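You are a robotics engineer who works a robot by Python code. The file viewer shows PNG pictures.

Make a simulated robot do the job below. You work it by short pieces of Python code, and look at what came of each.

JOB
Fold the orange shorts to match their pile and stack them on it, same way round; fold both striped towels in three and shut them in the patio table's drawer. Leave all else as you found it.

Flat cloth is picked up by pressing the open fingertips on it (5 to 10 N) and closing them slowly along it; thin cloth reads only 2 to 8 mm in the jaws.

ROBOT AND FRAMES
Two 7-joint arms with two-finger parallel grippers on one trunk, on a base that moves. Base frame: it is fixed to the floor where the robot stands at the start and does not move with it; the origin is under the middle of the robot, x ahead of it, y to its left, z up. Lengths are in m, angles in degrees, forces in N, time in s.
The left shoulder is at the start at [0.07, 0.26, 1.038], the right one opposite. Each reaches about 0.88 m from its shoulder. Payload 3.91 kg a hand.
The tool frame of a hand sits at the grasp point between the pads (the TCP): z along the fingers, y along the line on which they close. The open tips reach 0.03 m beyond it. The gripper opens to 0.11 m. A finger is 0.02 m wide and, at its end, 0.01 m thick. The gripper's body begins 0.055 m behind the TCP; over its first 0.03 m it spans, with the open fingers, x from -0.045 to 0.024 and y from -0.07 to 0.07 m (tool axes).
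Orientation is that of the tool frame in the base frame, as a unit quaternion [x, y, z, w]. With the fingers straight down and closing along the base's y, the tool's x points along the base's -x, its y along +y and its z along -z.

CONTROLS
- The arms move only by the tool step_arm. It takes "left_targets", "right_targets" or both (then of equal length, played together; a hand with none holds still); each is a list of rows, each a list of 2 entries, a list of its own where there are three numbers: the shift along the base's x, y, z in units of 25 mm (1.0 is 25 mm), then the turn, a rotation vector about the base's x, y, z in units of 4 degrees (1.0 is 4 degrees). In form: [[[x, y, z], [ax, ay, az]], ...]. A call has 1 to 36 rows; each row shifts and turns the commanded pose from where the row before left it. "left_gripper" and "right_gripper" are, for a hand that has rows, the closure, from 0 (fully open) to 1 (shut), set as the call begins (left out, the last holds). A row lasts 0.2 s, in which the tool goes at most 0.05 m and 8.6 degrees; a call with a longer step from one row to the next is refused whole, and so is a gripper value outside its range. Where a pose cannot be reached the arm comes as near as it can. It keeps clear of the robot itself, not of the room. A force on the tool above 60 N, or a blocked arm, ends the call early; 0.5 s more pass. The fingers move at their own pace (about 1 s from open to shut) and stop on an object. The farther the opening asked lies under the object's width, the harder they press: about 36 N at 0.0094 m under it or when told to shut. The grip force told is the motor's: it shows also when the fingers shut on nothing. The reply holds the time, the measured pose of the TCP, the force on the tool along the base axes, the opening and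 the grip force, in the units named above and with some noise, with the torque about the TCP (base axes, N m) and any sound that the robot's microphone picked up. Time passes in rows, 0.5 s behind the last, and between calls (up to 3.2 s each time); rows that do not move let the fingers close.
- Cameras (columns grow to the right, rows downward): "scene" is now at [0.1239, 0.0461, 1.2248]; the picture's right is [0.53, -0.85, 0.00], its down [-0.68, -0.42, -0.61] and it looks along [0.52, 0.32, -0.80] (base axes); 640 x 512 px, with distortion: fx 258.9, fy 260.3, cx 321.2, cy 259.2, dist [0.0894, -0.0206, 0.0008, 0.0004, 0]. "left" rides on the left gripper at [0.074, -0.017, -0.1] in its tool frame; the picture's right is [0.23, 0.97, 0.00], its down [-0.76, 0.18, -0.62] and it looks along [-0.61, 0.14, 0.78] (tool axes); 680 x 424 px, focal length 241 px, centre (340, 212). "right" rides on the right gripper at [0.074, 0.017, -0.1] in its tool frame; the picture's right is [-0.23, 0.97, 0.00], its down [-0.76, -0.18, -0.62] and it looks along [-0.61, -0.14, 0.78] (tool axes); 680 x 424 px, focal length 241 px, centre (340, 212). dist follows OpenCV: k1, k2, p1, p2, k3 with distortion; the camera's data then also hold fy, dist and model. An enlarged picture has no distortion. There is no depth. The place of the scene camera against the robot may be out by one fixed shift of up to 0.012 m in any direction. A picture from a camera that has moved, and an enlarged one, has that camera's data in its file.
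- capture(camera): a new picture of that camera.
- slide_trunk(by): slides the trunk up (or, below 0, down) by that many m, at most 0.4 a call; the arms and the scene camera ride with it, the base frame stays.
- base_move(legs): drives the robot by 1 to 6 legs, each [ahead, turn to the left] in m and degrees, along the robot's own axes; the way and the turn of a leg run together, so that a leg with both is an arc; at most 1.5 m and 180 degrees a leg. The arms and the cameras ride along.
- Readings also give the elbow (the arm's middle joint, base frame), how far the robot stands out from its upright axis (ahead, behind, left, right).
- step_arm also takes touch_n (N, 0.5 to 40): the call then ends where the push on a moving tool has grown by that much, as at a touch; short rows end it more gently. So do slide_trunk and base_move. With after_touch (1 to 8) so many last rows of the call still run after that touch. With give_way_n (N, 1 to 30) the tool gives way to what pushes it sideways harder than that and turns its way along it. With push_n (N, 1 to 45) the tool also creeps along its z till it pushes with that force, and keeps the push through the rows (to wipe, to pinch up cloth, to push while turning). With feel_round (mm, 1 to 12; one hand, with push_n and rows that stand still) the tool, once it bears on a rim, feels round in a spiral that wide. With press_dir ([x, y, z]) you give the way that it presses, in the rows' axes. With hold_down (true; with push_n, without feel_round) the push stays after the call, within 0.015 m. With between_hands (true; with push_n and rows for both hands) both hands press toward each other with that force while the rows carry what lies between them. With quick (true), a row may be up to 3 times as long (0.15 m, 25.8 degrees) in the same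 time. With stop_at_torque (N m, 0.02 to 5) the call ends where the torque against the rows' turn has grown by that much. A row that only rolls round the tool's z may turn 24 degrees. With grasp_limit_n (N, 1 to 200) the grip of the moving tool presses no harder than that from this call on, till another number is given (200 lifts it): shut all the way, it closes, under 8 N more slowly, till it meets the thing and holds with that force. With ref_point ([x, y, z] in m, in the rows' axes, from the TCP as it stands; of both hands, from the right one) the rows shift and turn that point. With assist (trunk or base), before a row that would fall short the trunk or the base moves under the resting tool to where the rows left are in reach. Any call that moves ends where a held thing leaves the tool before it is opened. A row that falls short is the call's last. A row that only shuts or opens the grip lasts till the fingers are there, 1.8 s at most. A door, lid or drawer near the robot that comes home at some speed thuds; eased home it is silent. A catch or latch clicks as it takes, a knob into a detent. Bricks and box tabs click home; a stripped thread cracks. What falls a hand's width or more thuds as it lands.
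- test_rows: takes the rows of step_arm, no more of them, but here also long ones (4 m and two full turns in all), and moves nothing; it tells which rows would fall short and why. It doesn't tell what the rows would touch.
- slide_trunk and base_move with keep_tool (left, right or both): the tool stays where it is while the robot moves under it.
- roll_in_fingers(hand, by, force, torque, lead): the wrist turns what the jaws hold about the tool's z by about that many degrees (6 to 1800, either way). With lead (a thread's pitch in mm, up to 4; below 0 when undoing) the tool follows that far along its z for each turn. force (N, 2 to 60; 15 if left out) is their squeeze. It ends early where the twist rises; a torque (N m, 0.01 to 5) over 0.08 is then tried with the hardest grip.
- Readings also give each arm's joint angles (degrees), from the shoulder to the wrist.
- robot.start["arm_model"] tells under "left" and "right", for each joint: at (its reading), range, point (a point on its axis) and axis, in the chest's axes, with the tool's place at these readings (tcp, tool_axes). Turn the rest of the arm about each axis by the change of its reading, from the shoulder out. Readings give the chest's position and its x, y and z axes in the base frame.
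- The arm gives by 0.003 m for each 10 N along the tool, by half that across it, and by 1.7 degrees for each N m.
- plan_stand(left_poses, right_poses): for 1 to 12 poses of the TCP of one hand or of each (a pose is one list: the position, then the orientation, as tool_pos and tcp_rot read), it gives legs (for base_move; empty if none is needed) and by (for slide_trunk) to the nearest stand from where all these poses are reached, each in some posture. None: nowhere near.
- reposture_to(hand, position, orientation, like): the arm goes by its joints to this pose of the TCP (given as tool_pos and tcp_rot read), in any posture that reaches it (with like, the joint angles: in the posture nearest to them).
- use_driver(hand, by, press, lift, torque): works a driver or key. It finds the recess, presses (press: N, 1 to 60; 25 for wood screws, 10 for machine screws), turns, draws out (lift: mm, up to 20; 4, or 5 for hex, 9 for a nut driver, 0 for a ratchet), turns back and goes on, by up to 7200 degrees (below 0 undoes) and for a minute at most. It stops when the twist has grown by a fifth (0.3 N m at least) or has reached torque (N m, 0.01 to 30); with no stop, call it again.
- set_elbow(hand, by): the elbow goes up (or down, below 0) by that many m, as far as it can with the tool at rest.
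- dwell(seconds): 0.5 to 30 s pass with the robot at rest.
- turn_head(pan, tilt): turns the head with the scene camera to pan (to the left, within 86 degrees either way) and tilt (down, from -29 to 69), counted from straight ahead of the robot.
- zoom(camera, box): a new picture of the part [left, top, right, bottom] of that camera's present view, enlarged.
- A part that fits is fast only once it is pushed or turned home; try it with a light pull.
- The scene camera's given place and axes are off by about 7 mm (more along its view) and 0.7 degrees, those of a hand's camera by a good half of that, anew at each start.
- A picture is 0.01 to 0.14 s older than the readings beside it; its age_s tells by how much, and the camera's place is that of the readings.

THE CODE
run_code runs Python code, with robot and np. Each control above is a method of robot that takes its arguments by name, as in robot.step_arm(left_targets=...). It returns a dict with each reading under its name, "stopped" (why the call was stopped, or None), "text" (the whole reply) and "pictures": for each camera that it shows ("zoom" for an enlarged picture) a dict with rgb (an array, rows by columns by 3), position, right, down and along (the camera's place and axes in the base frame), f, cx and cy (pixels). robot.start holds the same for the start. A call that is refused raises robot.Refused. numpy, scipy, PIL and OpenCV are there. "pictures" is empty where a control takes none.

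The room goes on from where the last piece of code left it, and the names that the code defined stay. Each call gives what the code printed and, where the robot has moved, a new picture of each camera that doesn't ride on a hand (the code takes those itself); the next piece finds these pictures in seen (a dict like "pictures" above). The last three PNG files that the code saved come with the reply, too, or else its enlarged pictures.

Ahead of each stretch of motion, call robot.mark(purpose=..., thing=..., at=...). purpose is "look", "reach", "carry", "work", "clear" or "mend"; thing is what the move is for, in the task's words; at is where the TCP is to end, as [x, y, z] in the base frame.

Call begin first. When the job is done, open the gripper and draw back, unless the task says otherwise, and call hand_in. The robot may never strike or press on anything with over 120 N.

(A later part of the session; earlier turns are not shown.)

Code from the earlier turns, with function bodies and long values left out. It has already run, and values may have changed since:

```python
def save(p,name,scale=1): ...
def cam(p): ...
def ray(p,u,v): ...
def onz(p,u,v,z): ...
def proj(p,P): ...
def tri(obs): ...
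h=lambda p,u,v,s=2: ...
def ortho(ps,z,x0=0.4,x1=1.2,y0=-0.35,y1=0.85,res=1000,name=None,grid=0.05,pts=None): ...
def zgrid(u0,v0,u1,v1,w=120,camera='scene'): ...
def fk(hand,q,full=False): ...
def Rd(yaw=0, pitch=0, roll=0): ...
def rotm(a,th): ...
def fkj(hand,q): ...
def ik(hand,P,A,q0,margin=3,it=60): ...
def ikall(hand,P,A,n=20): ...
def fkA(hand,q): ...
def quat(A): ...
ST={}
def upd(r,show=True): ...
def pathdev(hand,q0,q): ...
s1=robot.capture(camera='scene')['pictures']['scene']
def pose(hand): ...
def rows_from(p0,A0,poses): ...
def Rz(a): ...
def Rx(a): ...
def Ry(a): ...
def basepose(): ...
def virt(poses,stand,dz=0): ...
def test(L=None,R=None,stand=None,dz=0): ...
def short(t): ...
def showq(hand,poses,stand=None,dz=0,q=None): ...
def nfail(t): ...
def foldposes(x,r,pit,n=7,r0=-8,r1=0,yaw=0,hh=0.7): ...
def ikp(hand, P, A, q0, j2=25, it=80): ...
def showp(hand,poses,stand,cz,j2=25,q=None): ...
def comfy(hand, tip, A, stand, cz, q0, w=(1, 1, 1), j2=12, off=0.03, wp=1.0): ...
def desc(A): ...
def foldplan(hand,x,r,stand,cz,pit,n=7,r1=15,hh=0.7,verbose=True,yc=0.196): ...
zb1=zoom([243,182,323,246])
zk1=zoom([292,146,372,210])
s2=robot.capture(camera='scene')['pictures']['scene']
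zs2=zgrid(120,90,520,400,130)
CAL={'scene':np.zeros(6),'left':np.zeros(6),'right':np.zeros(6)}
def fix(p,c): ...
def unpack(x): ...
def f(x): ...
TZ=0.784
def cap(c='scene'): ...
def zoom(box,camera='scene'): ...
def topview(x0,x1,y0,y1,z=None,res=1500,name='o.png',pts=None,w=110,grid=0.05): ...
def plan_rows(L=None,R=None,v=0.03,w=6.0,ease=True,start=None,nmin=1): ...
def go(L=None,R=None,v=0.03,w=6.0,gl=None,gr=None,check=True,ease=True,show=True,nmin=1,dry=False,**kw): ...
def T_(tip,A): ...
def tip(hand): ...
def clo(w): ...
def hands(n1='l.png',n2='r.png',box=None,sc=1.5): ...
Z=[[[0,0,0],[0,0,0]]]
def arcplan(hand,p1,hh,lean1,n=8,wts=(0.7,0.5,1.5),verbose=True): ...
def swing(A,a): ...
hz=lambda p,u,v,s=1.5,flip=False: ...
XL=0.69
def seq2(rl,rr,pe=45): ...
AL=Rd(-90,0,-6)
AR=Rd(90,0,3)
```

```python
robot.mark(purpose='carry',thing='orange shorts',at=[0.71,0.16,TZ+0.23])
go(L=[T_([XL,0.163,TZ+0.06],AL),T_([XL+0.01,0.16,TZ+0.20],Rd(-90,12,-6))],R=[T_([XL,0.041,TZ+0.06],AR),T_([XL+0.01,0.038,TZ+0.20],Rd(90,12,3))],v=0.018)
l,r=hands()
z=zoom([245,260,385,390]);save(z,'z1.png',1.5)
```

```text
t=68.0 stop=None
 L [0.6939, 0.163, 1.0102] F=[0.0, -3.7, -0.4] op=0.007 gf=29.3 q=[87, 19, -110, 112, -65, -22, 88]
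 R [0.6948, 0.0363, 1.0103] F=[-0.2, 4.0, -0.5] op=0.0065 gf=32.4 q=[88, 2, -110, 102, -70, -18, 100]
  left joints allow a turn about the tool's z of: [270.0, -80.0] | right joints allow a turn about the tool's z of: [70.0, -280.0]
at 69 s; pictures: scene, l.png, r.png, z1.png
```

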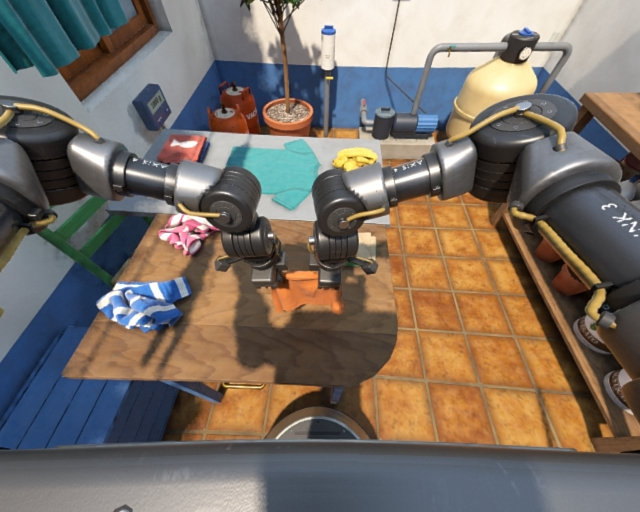

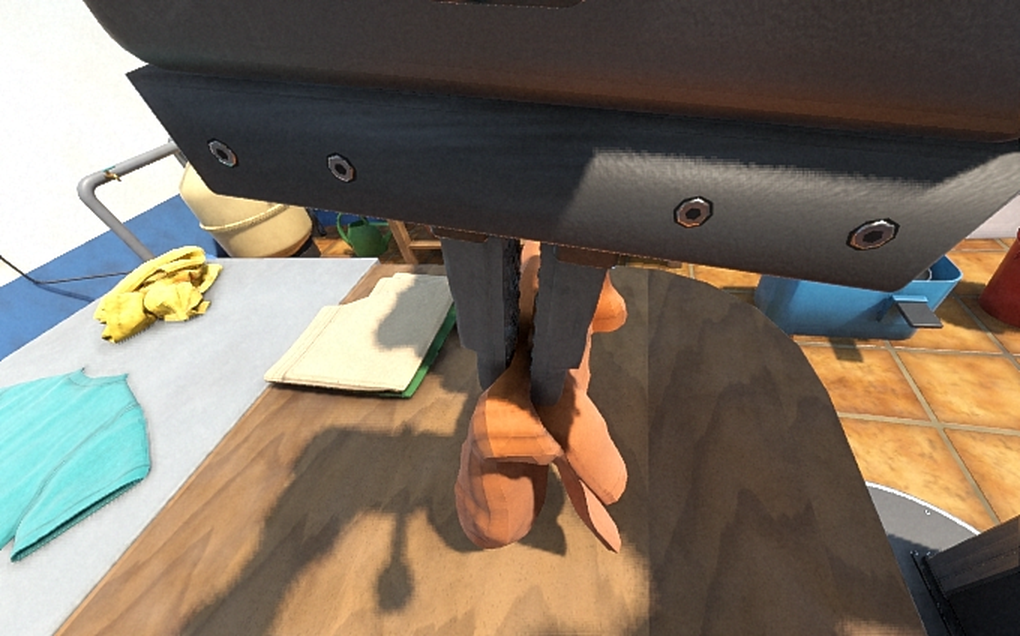

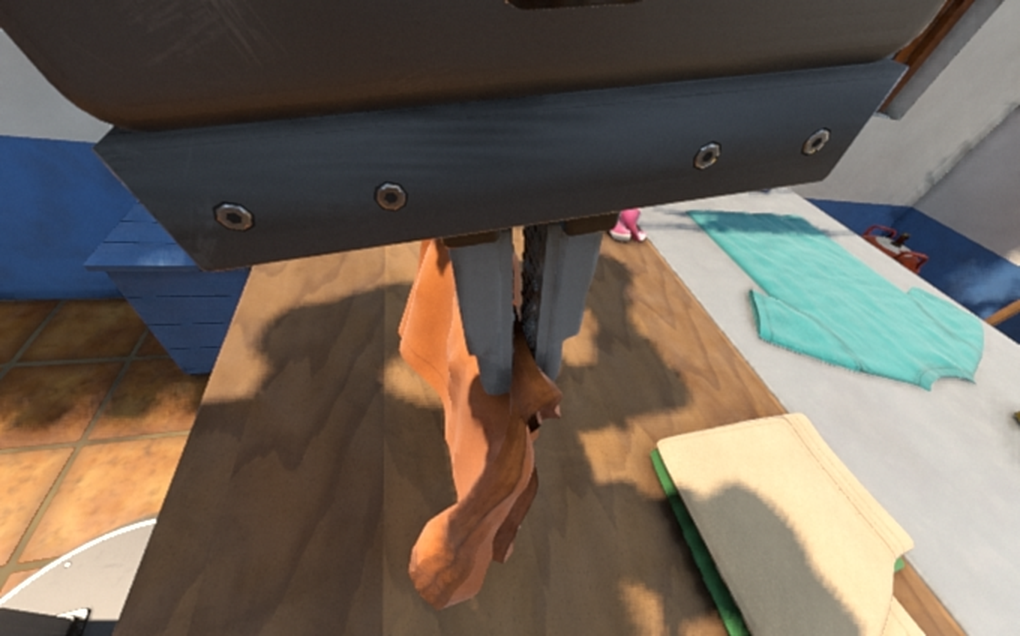

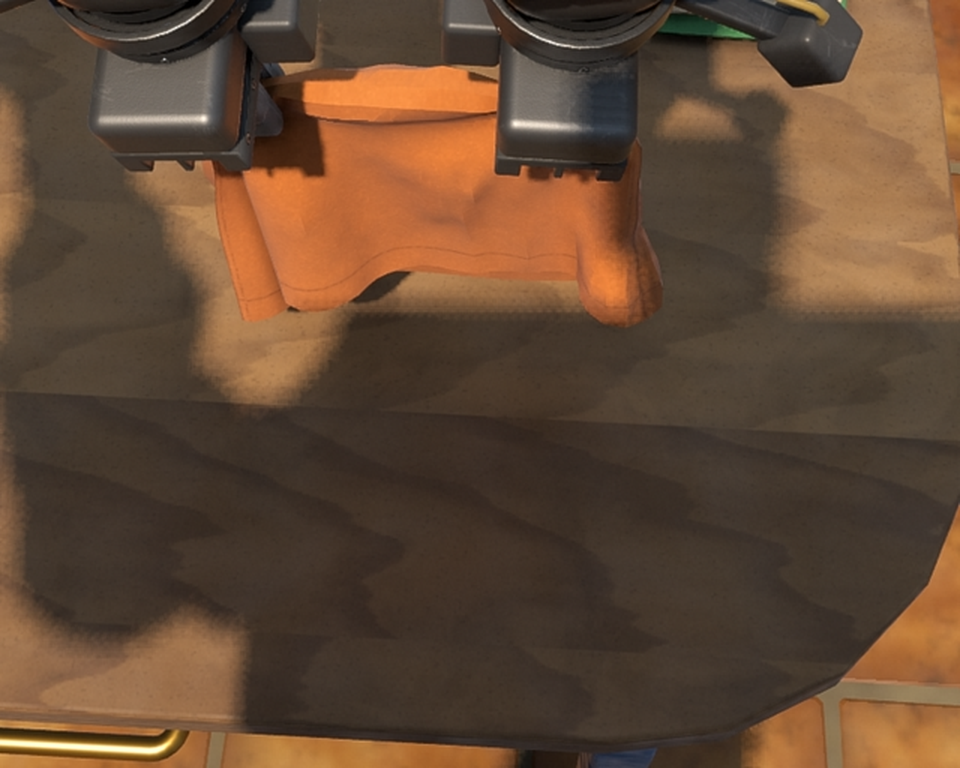

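```python
yl,yr=0.030,-0.0905
def both(x,z,pit,dy=0): return T_([x,yl+dy,z],Rd(-90,pit,-4)),T_([x,yr+dy,z],Rd(90,pit,2))
car=[both(0.85,1.0,35,0.06),both(0.98,0.995,48,0.005),both(1.04,0.98,50)]
lay=[both(1.022,0.935,52),both(0.975,0.895,53),both(0.928,0.853,55),both(0.906,0.835,55)]
sp=lambda s:([a for a,b in s],[b for a,b in s])
t=go(*sp(car+lay),dry=True)
if 'every row' in t:
    robot.mark(purpose='carry',thing='orange shorts',at=lay[-1][0][0].tolist())
    go(*sp(car),v=0.022)
    l,r=hands()
```

```text
23 rows: left : row 14 (row 14: the arm is stretched; short by 0.006 m and 0.0 degrees; the last pose is in reach with the trunk moved by -0.4 m)
at 71 s; pictures: scene
```

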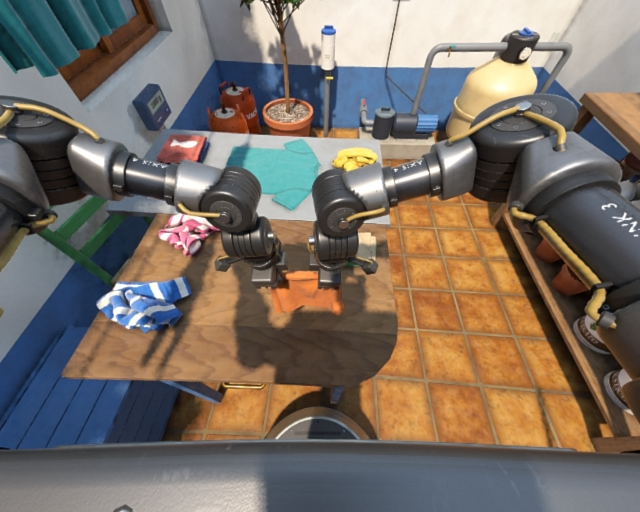

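```python
def both(x,z,pit,dy=0): return T_([x,yl+dy,z],Rd(-90,pit,-12)),T_([x,yr+dy+0.001,z],Rd(90,pit,-2))
car=[both(0.85,1.0,35,0.06),both(0.98,0.995,48,0.005),both(1.036,0.98,50)]
lay=[both(1.018,0.935,52),both(0.975,0.895,53),both(0.928,0.853,55),both(0.906,0.835,55)]
t=go(*sp(car+lay),dry=True)
if 'every row' in t:
    robot.mark(purpose='carry',thing='orange shorts',at=lay[-1][0][0].tolist())
    go(*sp(car),v=0.022)
    l,r=hands()
```

```text
23 rows: every row is in reach
t=75.9 stop=None
 L [1.0125, 0.0345, 0.9985] F=[-1.9, -0.3, 0.8] op=0.0068 gf=29.1 q=[73, -15, -116, 23, -24, -16, 47]
 R [1.0125, -0.0891, 0.9985] F=[0.1, 1.1, -0.3] op=0.0061 gf=31.3 q=[82, 8, -124, 55, -27, -30, 50]
  left joints allow a turn about the tool's z of: [250.0, -210.0] | right joints allow a turn about the tool's z of: [280.0, -240.0]
at 76 s; pictures: scene, l.png, r.png
```

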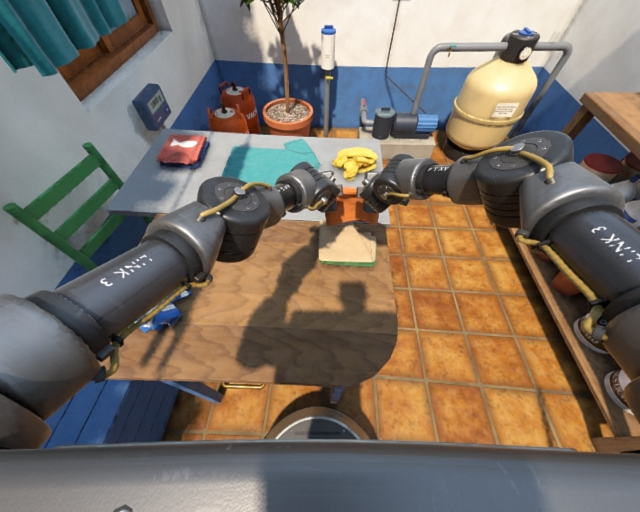

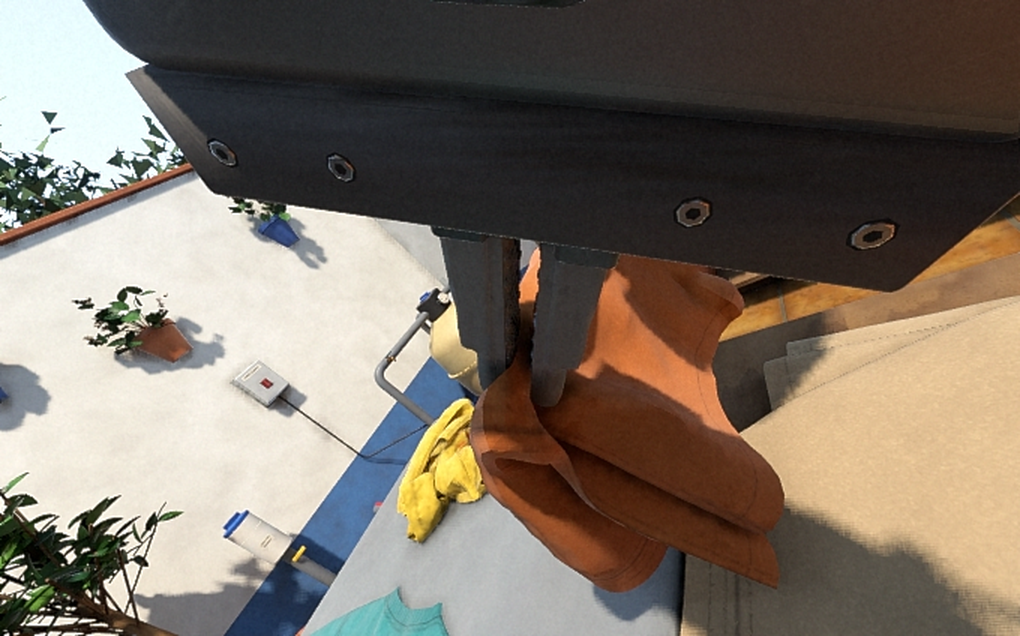

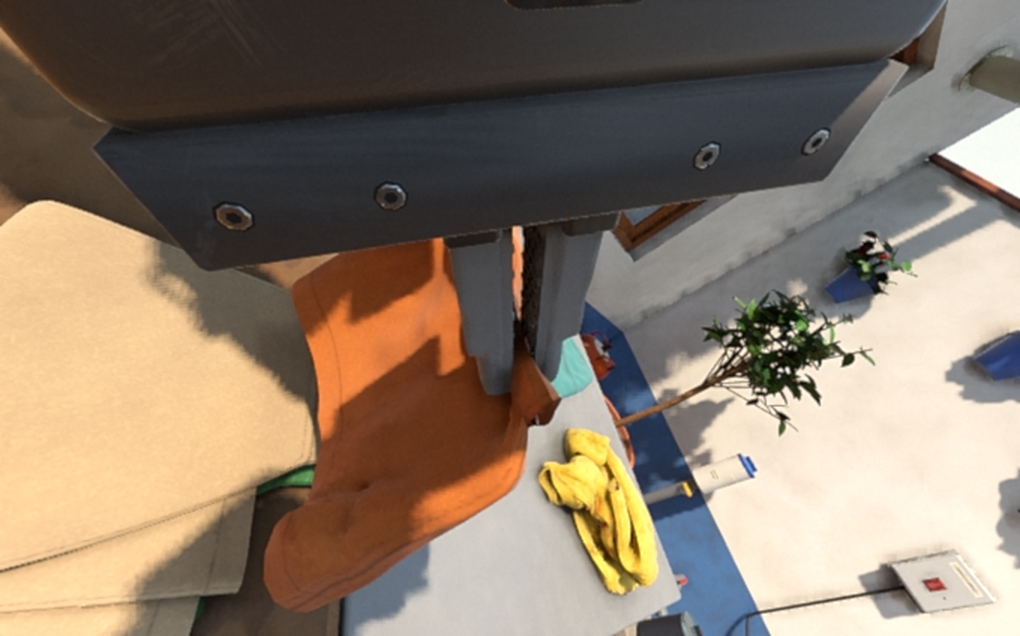

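```python
lay=[both(1.015,0.94,52),both(0.975,0.897,53),both(0.928,0.854,55),both(0.906,0.836,55)]
go(*sp(lay),v=0.013)
print(tip('left'),tip('right'))
l,r=hands()
topview(0.8,1.12,-0.2,0.2,res=3000,z=0.82,w=80,grid=0.02);
```

```text
t=82.7 stop=None
 L [0.8815, 0.0343, 0.8526] F=[-1.3, -0.3, 1.3] op=0.0068 gf=29.4 q=[60, -6, -126, 48, -2, -44, 48]
 R [0.8811, -0.0888, 0.8533] F=[0.2, 0.7, -0.1] op=0.0061 gf=32.1 q=[65, 12, -129, 68, -3, -54, 40]
  left joints allow a turn about the tool's z of: [250.0, -180.0] | right joints allow a turn about the tool's z of: [260.0, -240.0]
[0.9062 0.0306 0.836 ] [ 0.9057 -0.0894  0.8362]
at 83 s; pictures: scene, l.png, r.png, o.png
```

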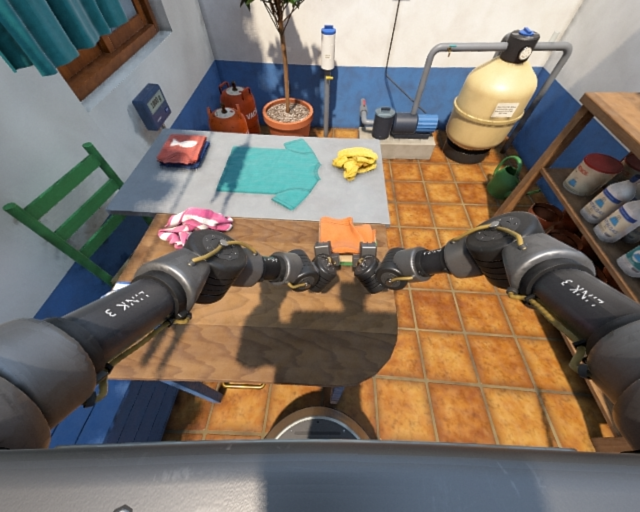

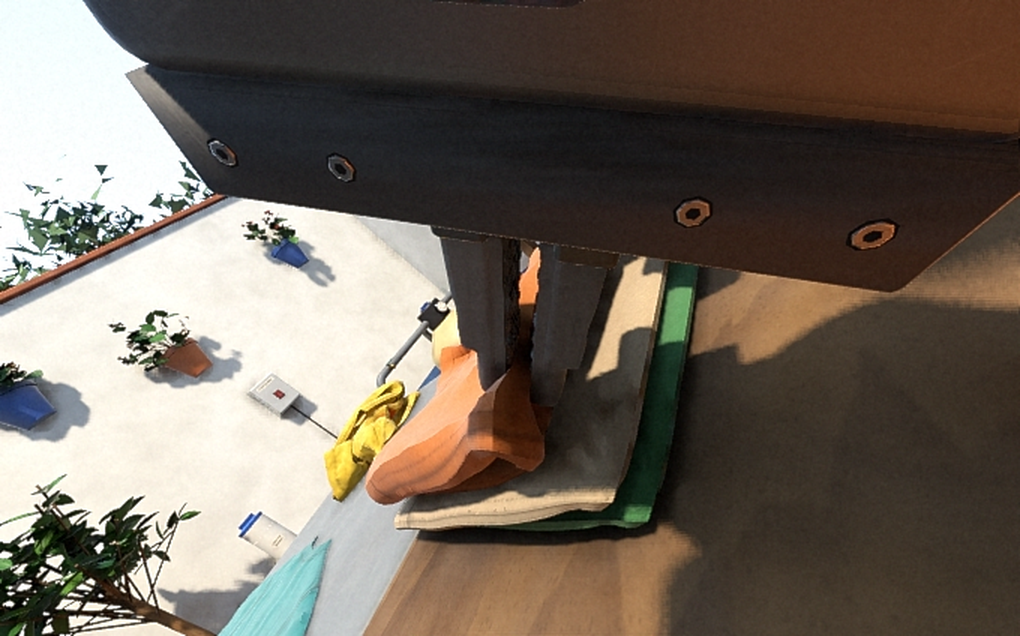

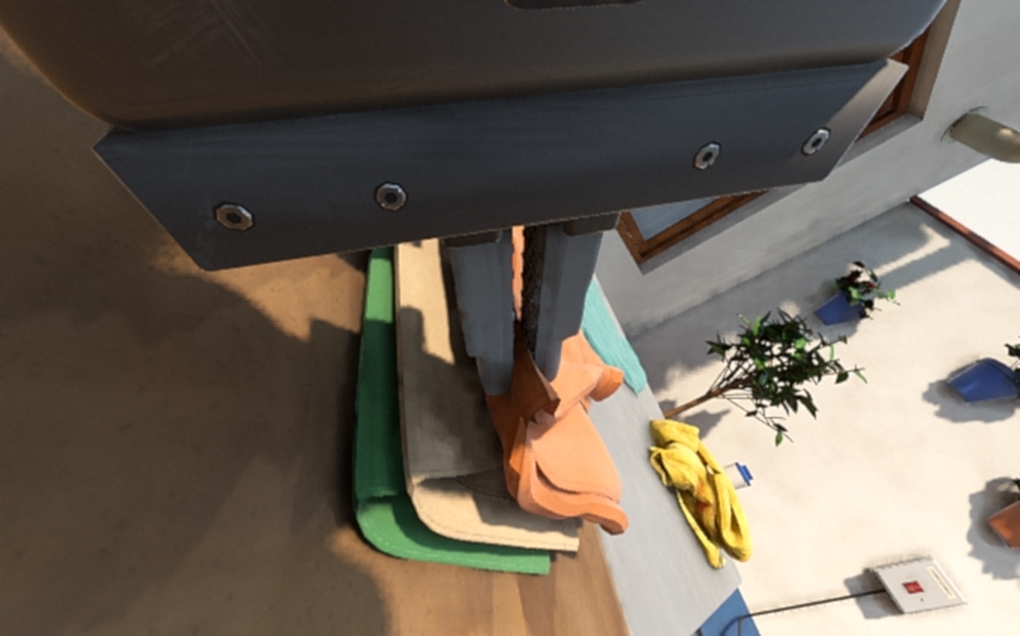

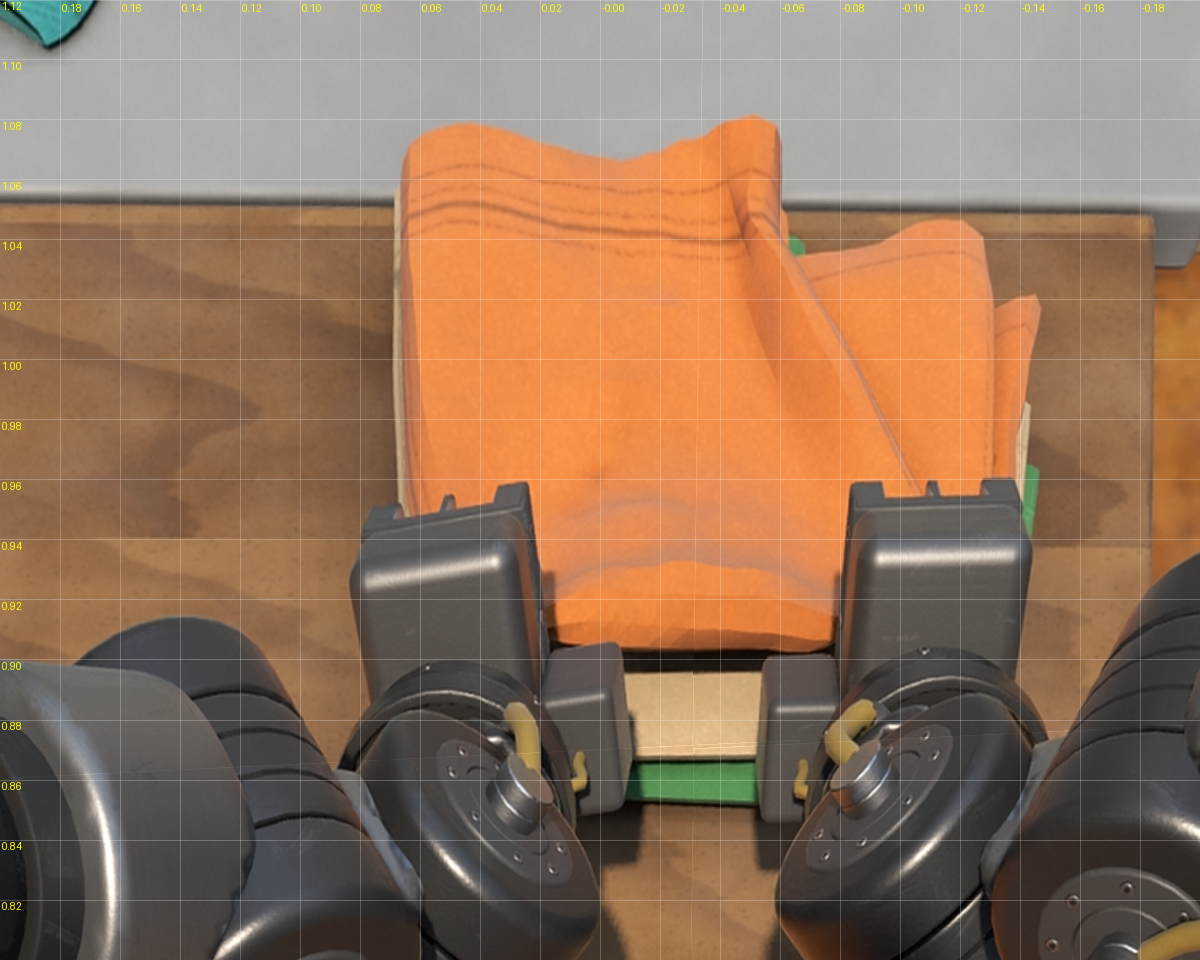

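```python
go(*sp([both(0.900,0.833,56)]),v=0.005,show=False)
robot.mark(purpose='clear',thing='orange shorts',at=[0.72,0.15,0.93])
upd(robot.step_arm(left_targets=Z*2,right_targets=Z*2,left_gripper=clo(0.024),right_gripper=clo(0.024)),False)
a=both(0.872,0.842,56);b=both(0.84,0.865,52)
go([a[0],b[0],T_([0.76,0.12,0.92],Rd(-85,35,-10))],[a[1],b[1],T_([0.74,-0.12,0.93],Rd(85,35,0))],v=0.018)
topview(0.8,1.12,-0.2,0.2,res=3000,z=0.82,w=80,grid=0.02);
z=zoom([305,200,395,280]);save(z,'z1.png',1.5)
```

```text
t=88.0 stop=None
 L [0.7419, 0.1237, 0.9442] F=[-1.0, 0.4, 1.4] op=0.0239 gf=0.1 q=[60, 21, -92, 103, -52, -60, 63]
 R [0.7224, -0.1207, 0.955] F=[0.0, 0.0, 0.0] op=0.0241 gf=0.0 q=[60, 29, -89, 112, -80, -65, 85]
  left joints allow a turn about the tool's z of: [270.0, -270.0] | right joints allow a turn about the tool's z of: [90.0, -280.0]
at 88 s; pictures: scene, o.png, z1.png
```

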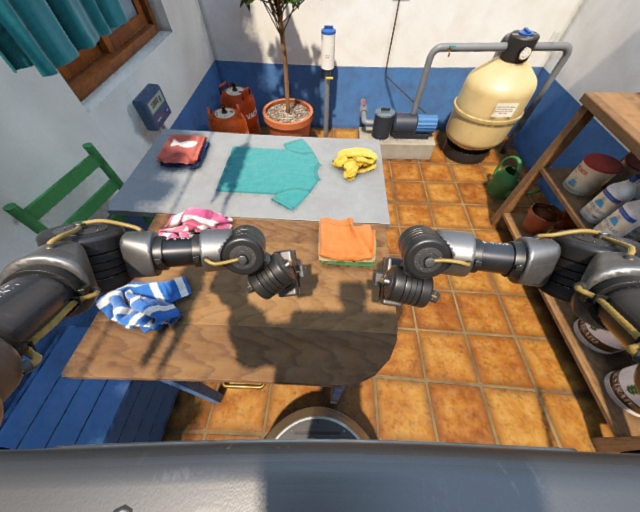

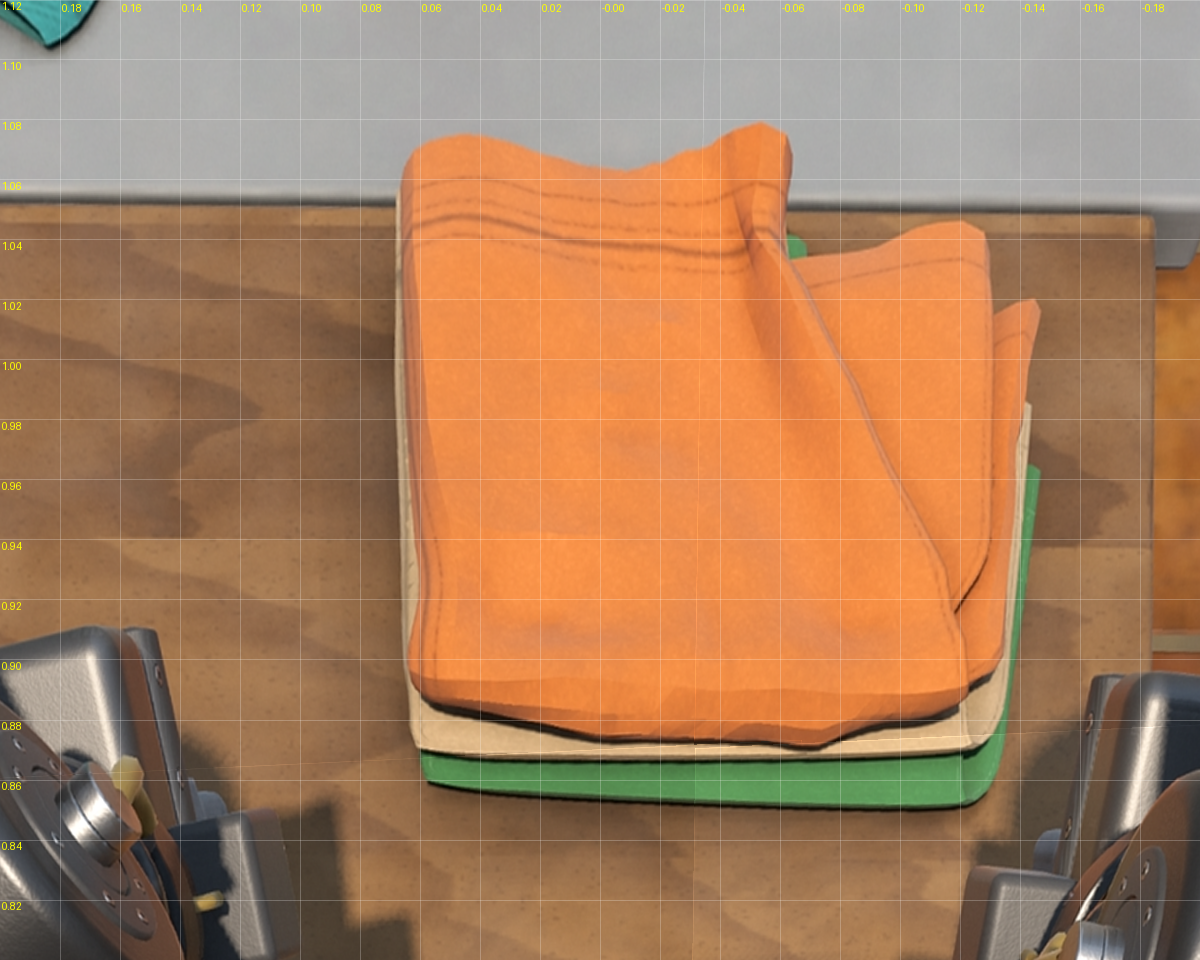

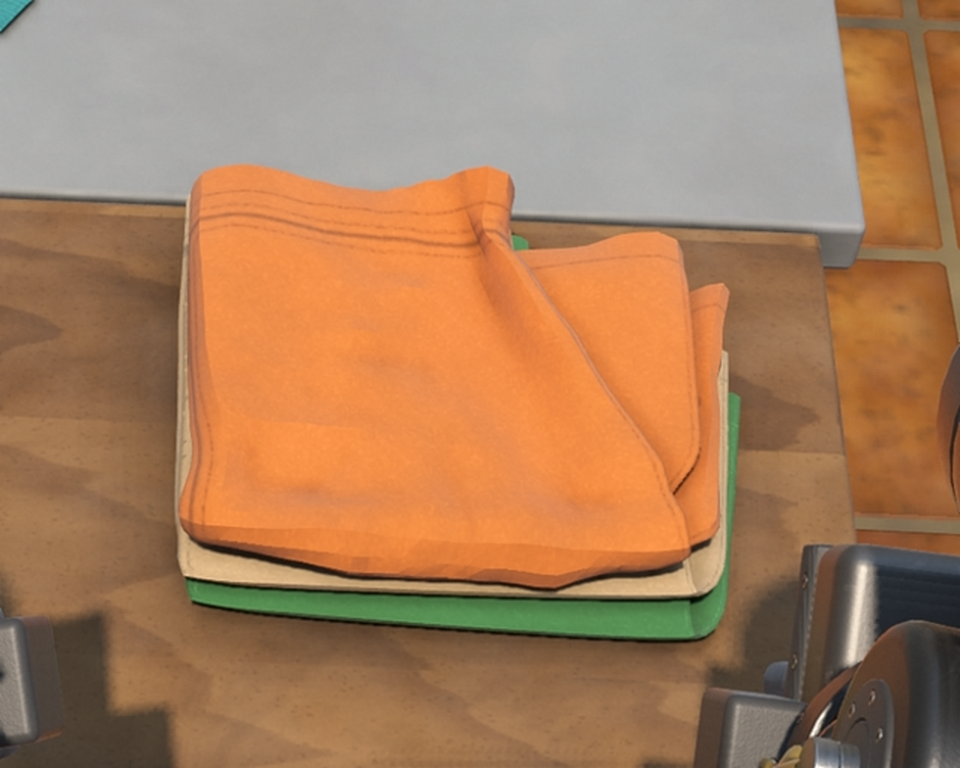

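```python
zb3=zoom([88,262,198,350]);save(zb3,'z1.png',2)
zb1c=fix(zb1,CAL['scene']);zk1c=fix(zk1,CAL['scene'])
zs2c=[fix(p,CAL['scene']) for p in [s2]+zs2]
ortho(zs2c,0.79,0.58,0.84,0.43,0.78,3400,'o.png',grid=0.02);
ortho([zb1c],0.79,0.58,0.84,0.43,0.78,3400,'o2.png',grid=0.02);
```

```text
at 88 s; pictures: z1.png, o.png, o2.png
```

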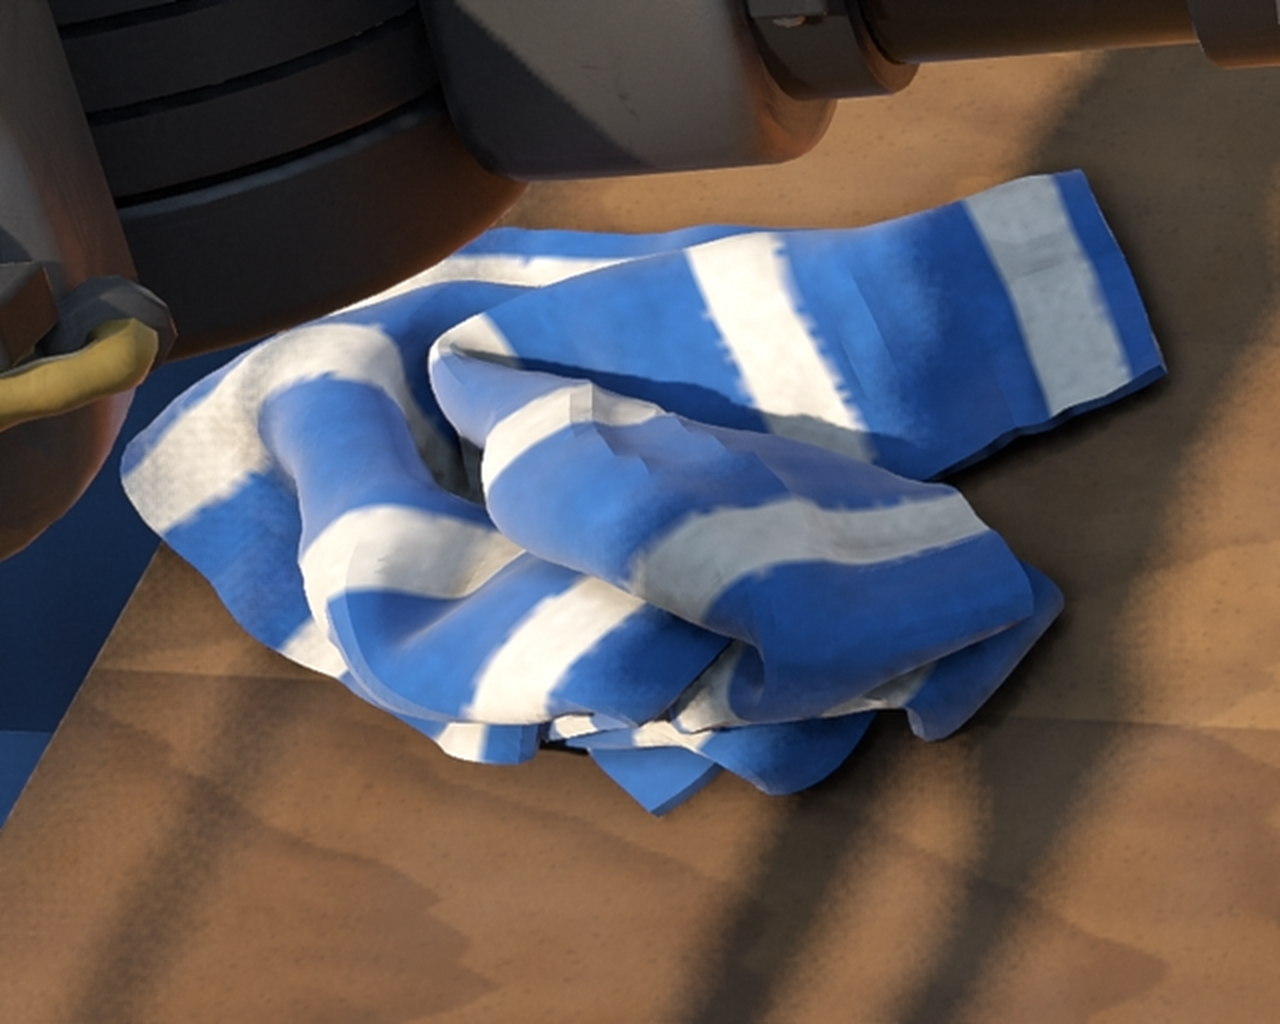

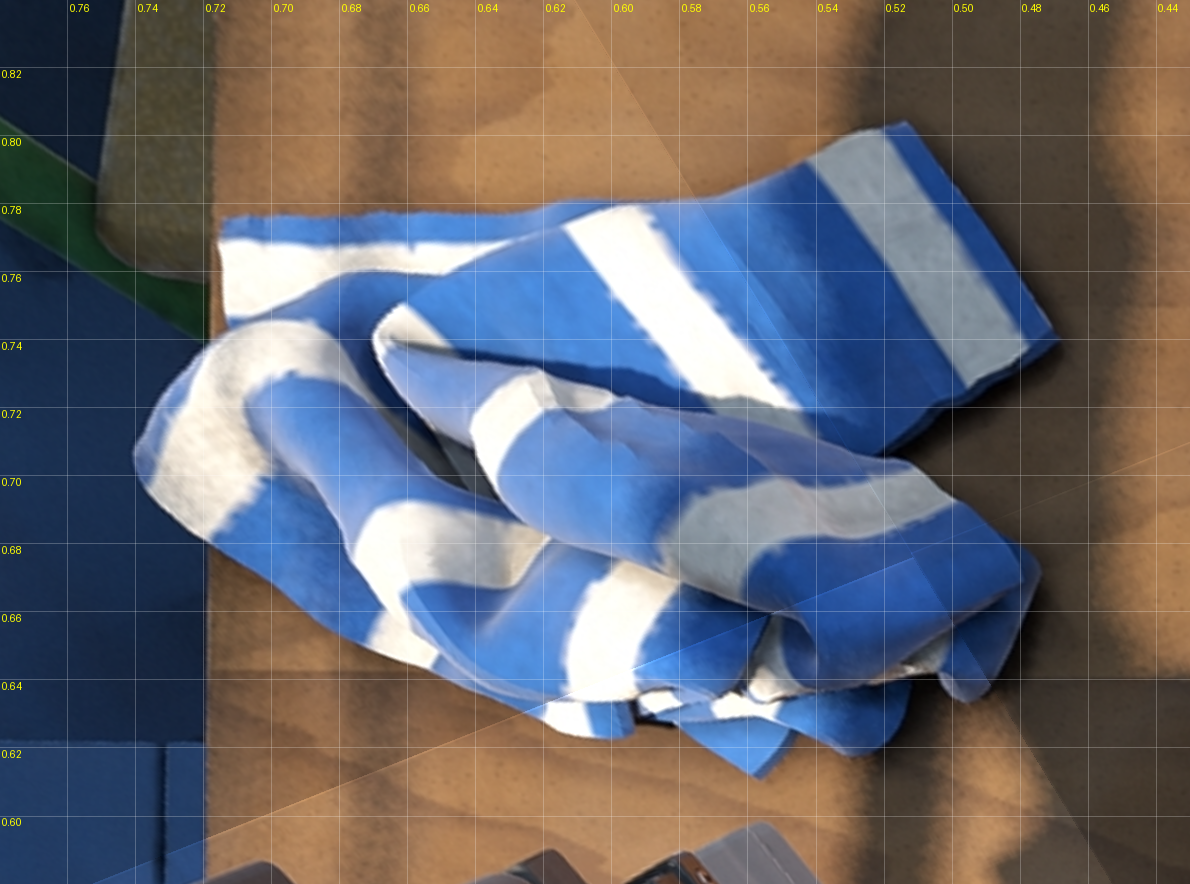

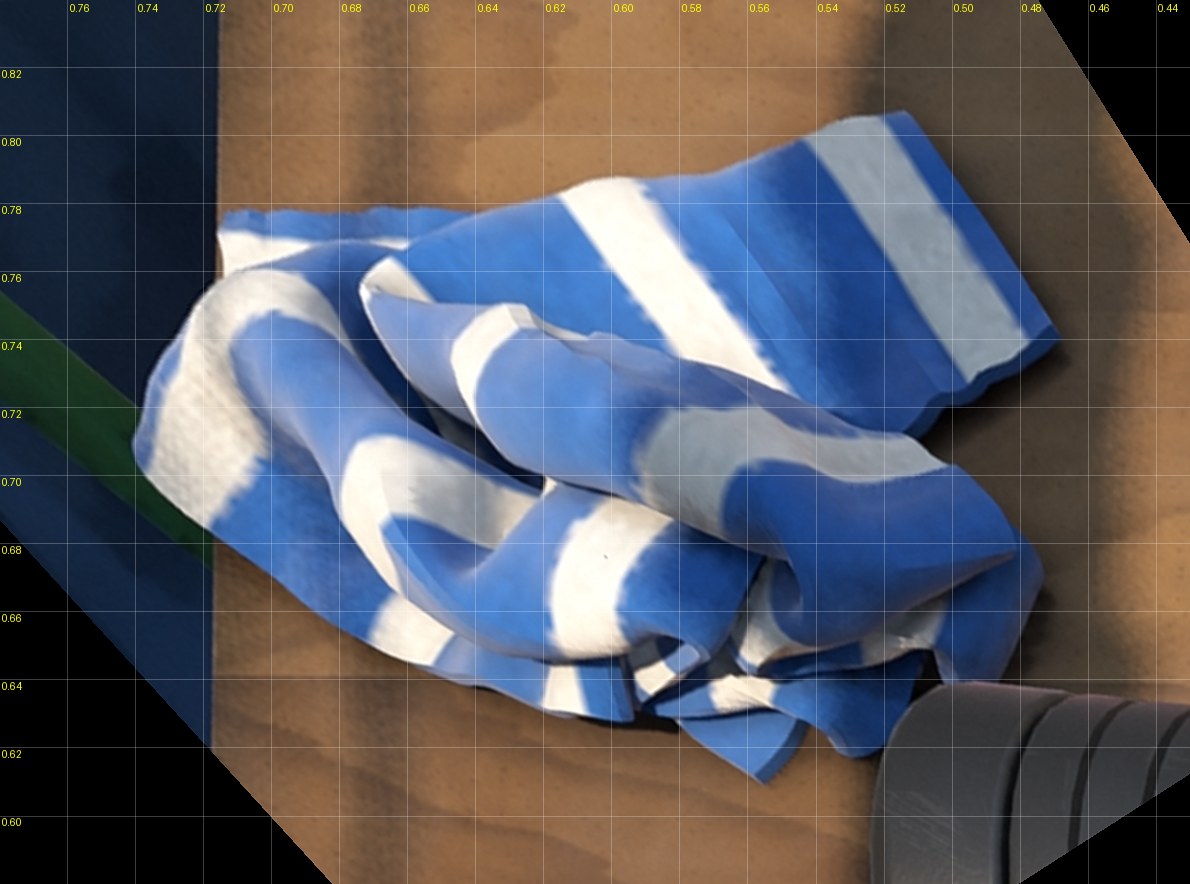

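```python
for stand in [(0.262,0.30,0),(0.262,0.30,8),(0.262,0.33,0)]:
    AL=Rd(-90,0,0);AR=Rd(35,0,8)
    AR=Rz(35)@Rd(0,-10,0)
    for AR,nm in((Rz(35)@Rd(0,0,0),0),(Rz(35)@Rd(0,12,0),12)):
        L=[T_([0.769,0.695,TZ+0.07],AL),T_([0.769,0.695,TZ],AL),T_([0.76,0.66,TZ+0.2],Rd(-90,15)),T_([0.76,0.45,TZ+0.5],Rd(-90,55)),T_([0.95,0.38,TZ+0.5],Rd(-90,65)),T_([0.55,0.38,TZ+0.1],Rd(-90,20)),T_([0.7,0.38,TZ+0.02],Rd(-90,0))]
        R=[T_([0.752,0.488,TZ+0.07],AR),T_([0.752,0.488,TZ],AR),T_([0.76,0.42,TZ+0.2],Rd(75,15)),T_([0.76,0.19,TZ+0.5],Rd(90,55)),T_([0.95,0.12,TZ+0.5],Rd(90,65)),T_([0.55,0.12,TZ+0.1],Rd(90,20)),T_([0.7,0.12,TZ+0.02],Rd(90,0))]
        print(stand,nm,short(test(L,R,stand)))
```

```text
(0.262, 0.3, 0) 0 left : row 4 (row 4: joint 3, 4 at its end (1 is at the shoulder); short by 0.1 m and 11.0 degrees; another posture of the arm reaches the last pose)
right : row 1, 2, 3, 6 (row 1: the arm would meet the robot's body; short by 0.081 m and 13.0 degrees; another posture of the arm reaches the last pose)
(0.262, 0.3, 0) 12 left : row 4 (row 4: joint 3, 4 at its end (1 is at the shoulder); short by 0.1 m and 11.0 degrees; another posture of the arm reaches the last pose)
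right : row 1, 2, 3, 6 (row 1: the arm would meet the robot's body; short by 0.033 m and 5.0 degrees; another posture of the arm reaches the last pose)
(0.262, 0.3, 8) 0 right : row 1, 2, 3, 4, 5, 6 (row 1: the arm would meet the robot's body; short by 0.027 m and 6.0 degrees; another posture of the arm reaches the last pose)
(0.262, 0.3, 8) 12 right : row 2, 4, 5, 6 (row 2: the arm would meet the robot's body; short by 0.012 m and 0.0 degrees; another posture of the arm reaches the last pose)
(0.262, 0.33, 0) 0 right : row 1, 2, 3, 4, 6 (row 1: the arm would meet the robot's body; short by 0.052 m and 9.0 degrees; another posture of the arm reaches the last pose)
(0.262, 0.33, 0) 12 right : row 2, 3, 4, 6 (row 2: the arm would meet the robot's body; short by 0.069 m and 0.0 degrees; another posture of the arm reaches the last pose)
at 88 s; pictures: scene
```

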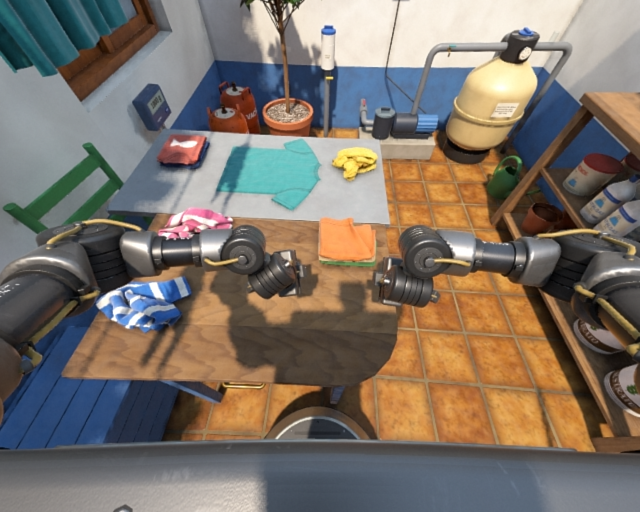

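```python
for stand in [(0.262,0.30,14),(0.262,0.30,20),(0.262,0.30,26)]:
    for nm in (0,10):
        AR=Rz(35)@Rd(0,nm,0);AL=Rd(-90,0,0);H=Rz(stand[2]);o=np.array([stand[0],stand[1],0])
        L=[T_([0.769,0.695,TZ+0.07],AL),T_([0.769,0.695,TZ],AL),T_([0.77,0.68,TZ+0.2],Rd(-85,25)),T_(o+H@[0.6,0.13,TZ+0.5],H@Rd(-90,65))]
        R=[T_([0.752,0.488,TZ+0.07],AR),T_([0.752,0.488,TZ],AR),T_([0.79,0.44,TZ+0.2],Rd(75,25,8)),T_(o+H@[0.6,-0.13,TZ+0.5],H@Rd(90,65))]
        print(stand,nm,short(test(L,R,stand)))
```

```text
(0.262, 0.3, 14) 0 right : row 2 (row 2: the arm would meet the robot's body; short by 0.047 m and 0.0 degrees; another posture of the arm reaches the last pose)
(0.262, 0.3, 14) 10 every row is in reach
(0.262, 0.3, 20) 0 every row is in reach
(0.262, 0.3, 20) 10 every row is in reach
(0.262, 0.3, 26) 0 every row is in reach
(0.262, 0.3, 26) 10 every row is in reach
at 88 s; pictures: scene
```

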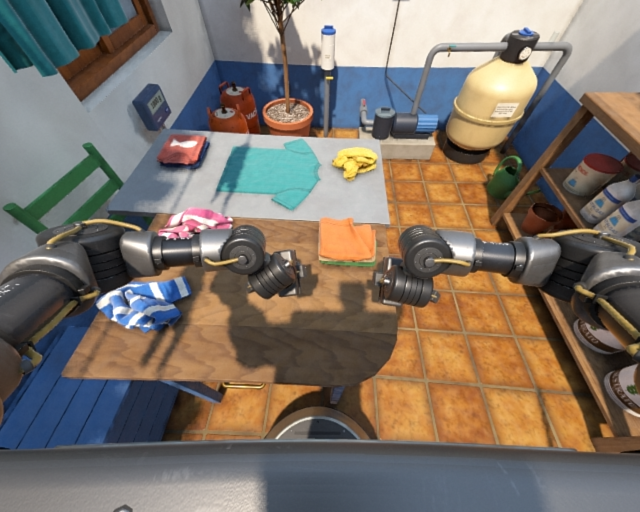

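```python
robot.mark(purpose='look',thing='way along the patio table',at=list(pose('left')[0]))
upd(robot.turn_head(pan=80,tilt=35),False)
print(ST['stands out'])
s=cap();save(s,'s.png',1.6)
```

```text
[0.56, 0.28, 0.43, 0.47]
at 90 s; pictures: scene, s.png
```

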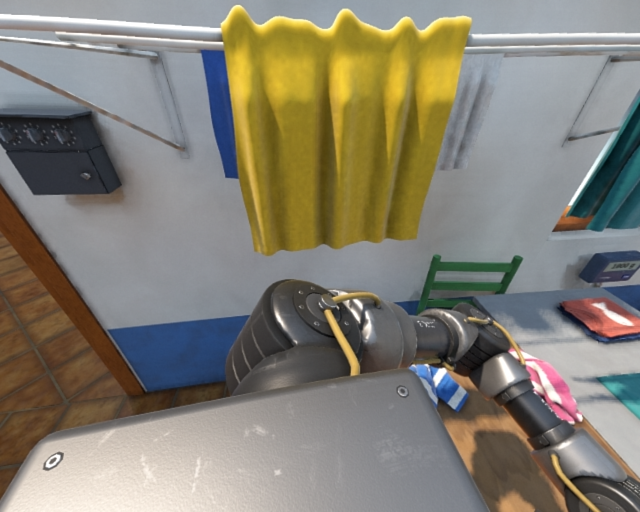

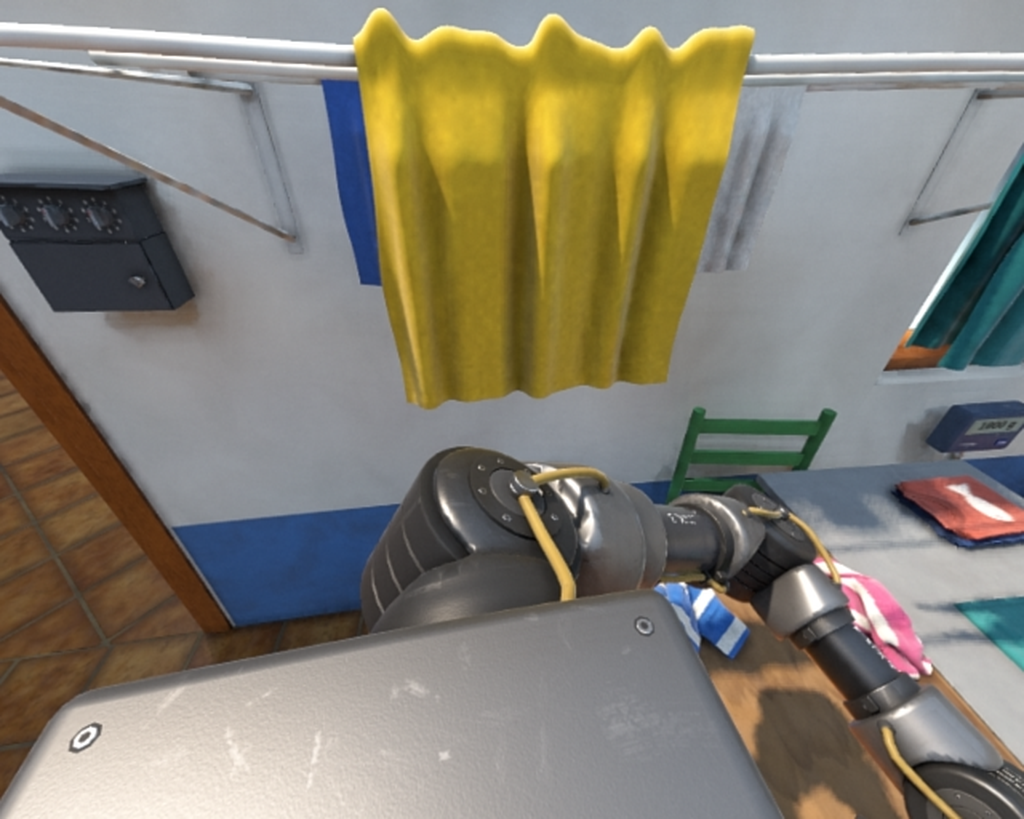

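```python
s1c=fix(s1,CAL['scene']);s2c=fix(s2,CAL['scene'])
print(tri([h(s,668,382,1.6),(s1c,210,59),(s2c,52,146)]))
print(tri([h(s,412,405,1.6),(s1c,35,128)]))
print('chair',tri([h(s,828,412,1.6),(s1c,286,100),(s2c,212,119)]),tri([h(s,698,410,1.6),(s1c,232,124),(s2c,149,157)]))
print(ST['left_elbow'],ST['right_elbow'])
```

```text
(array([0.5268, 0.537 , 1.346 ]), [0.0058, 0.0024, 0.0035])
(array([0.2318, 0.5574, 1.3282]), [0.0038, 0.0038])
chair (array([1.332 , 1.02  , 0.9017]), [0.0025, 0.0023, 0.0015]) (array([0.9868, 1.0832, 0.8967]), [0.0031, 0.0013, 0.0018])
[0.598, 0.42, 1.195] [0.609, -0.361, 1.203]
at 90 s; pictures: none, as the robot has not moved
```

```python
seeds=[np.array(v,float) for v in ([15,5,-20,100,0,-90,-70],[70,15,-110,95,-60,-20,70],[50,20,-70,90,-70,-50,60],[80,5,-130,100,-30,-10,60])]
def reach(hand,tip_,A,cz):
    out=''
    for s_ in seeds:
        q,e=ik(hand,np.array(tip_)-0.03*A[:,2]-[0,0,cz],A,s_);el=fkj(hand,q)[3][3]+[0,0,cz]
        if e<1e-3 and q[1]>-9 and 0.88<el[2]: out+='d' if q[5]<-70 else ('u' if el[2]<1.27 else 'H')
    return ''.join(sorted(set(out))) or '-'
for cz in(1.26,1.32):
  for pit in(0,20,45):
    print(cz,'pitch',pit,'y= .4 .3 .2 .13 .05 -.05 -.15')
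    for x in(0.7,0.62,0.5,0.4,0.32,0.25):
        print('  ',x,*[f'{reach("left",[x,y,TZ+0.005],Rd(-90,pit),cz):3s}' for y in(0.4,0.3,0.2,0.13,0.05,-0.05,-0.15)])
```

```text
1.26 pitch 0 y= .4 .3 .2 .13 .05 -.05 -.15
   0.7 -   d   du  -   -   -   -  
   0.62 du  du  du  du  -   -   -  
   0.5 u   u   u   u   u   -   -  
   0.4 u   u   u   u   u   u   -  
   0.32 u   u   u   u   u   -   -  
   0.25 u   du  u   u   u   -   -  
1.26 pitch 20 y= .4 .3 .2 .13 .05 -.05 -.15
   0.7 du  du  du  du  u   -   -  
   0.62 du  du  du  du  du  -   -  
   0.5 du  du  du  du  du  du  -  
   0.4 u   du  du  du  du  d   -  
   0.32 u   du  du  du  d   d   -  
   0.25 du  -   -   d   d   -   -  
1.26 pitch 45 y= .4 .3 .2 .13 .05 -.05 -.15
   0.7 u   u   u   u   u   u   -  
   0.62 u   u   u   u   u   du  -  
   0.5 u   u   du  d   du  d   -  
   0.4 u   du  du  d   d   d   -  
   0.32 u   du  du  d   d   d   -  
   0.25 u   u   -   -   -   -   -  
1.32 pitch 0 y= .4 .3 .2 .13 .05 -.05 -.15
   0.7 -   -   -   -   -   -   -  
   0.62 du  du  du  du  -   -   -  
   0.5 Hdu Hdu du  du  u   -   -  
   0.4 Hdu Hdu du  du  du  u   -  
   0.32 du  du  du  du  du  du  -  
   0.25 du  du  du  du  du  d   -  
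1.32 pitch 20 y= .4 .3 .2 .13 .05 -.05 -.15
   0.7 u   u   u   u   -   -   -  
   0.62 du  du  du  du  du  -   -  
   0.5 du  du  du  du  du  du  -  
   0.4 u   u   du  du  du  du  -  
   0.32 u   u   du  du  du  d   -  
   0.25 u   u   d   d   d   d   -  
1.32 pitch 45 y= .4 .3 .2 .13 .05 -.05 -.15
   0.7 u   u   u   u   u   -   -  
   0.62 u   u   u   u   u   u   -  
   0.5 u   u   du  du  du  d   -  
   0.4 u   u   du  du  d   d   -  
   0.32 u   du  du  du  d   d   -  
   0.25 u   u   u   u   -   d   -
at 90 s; pictures: none, as the robot has not moved
```

```python
c,hd=basepose()
for stand,cz in [((0.27,0.15,28),1.28),((0.27,0.15,34),1.28),((0.27,0.17,30),1.27)]:
    for ll,nm in ((20,15),(28,22)):
        AR=Rz(35)@Rd(0,nm,0);AL=Rd(-90,0,ll);H=Rz(stand[2]);o=np.array([stand[0],stand[1],0])
        L=[T_([0.769,0.695,TZ+0.07],AL),T_([0.769,0.695,TZ],AL),T_([0.76,0.66,TZ+0.2],Rd(-85,25,ll)),T_(o+H@[0.62,0.13,TZ+0.5],H@Rd(-90,70))]
        R=[T_([0.752,0.488,TZ+0.07],AR),T_([0.752,0.488,TZ],AR),T_([0.79,0.42,TZ+0.2],Rd(75,25,15)),T_(o+H@[0.62,-0.13,TZ+0.5],H@Rd(90,70))]
        print(stand,ll,nm,short(test(L,R,stand,cz-c[2])))
```

```text
(0.27, 0.15, 28) 20 15 every row is in reach
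(0.27, 0.15, 28) 28 22 every row is in reach
(0.27, 0.15, 34) 20 15 every row is in reach
(0.27, 0.15, 34) 28 22 every row is in reach
(0.27, 0.17, 30) 20 15 every row is in reach
(0.27, 0.17, 30) 28 22 every row is in reach
at 90 s; pictures: scene
```

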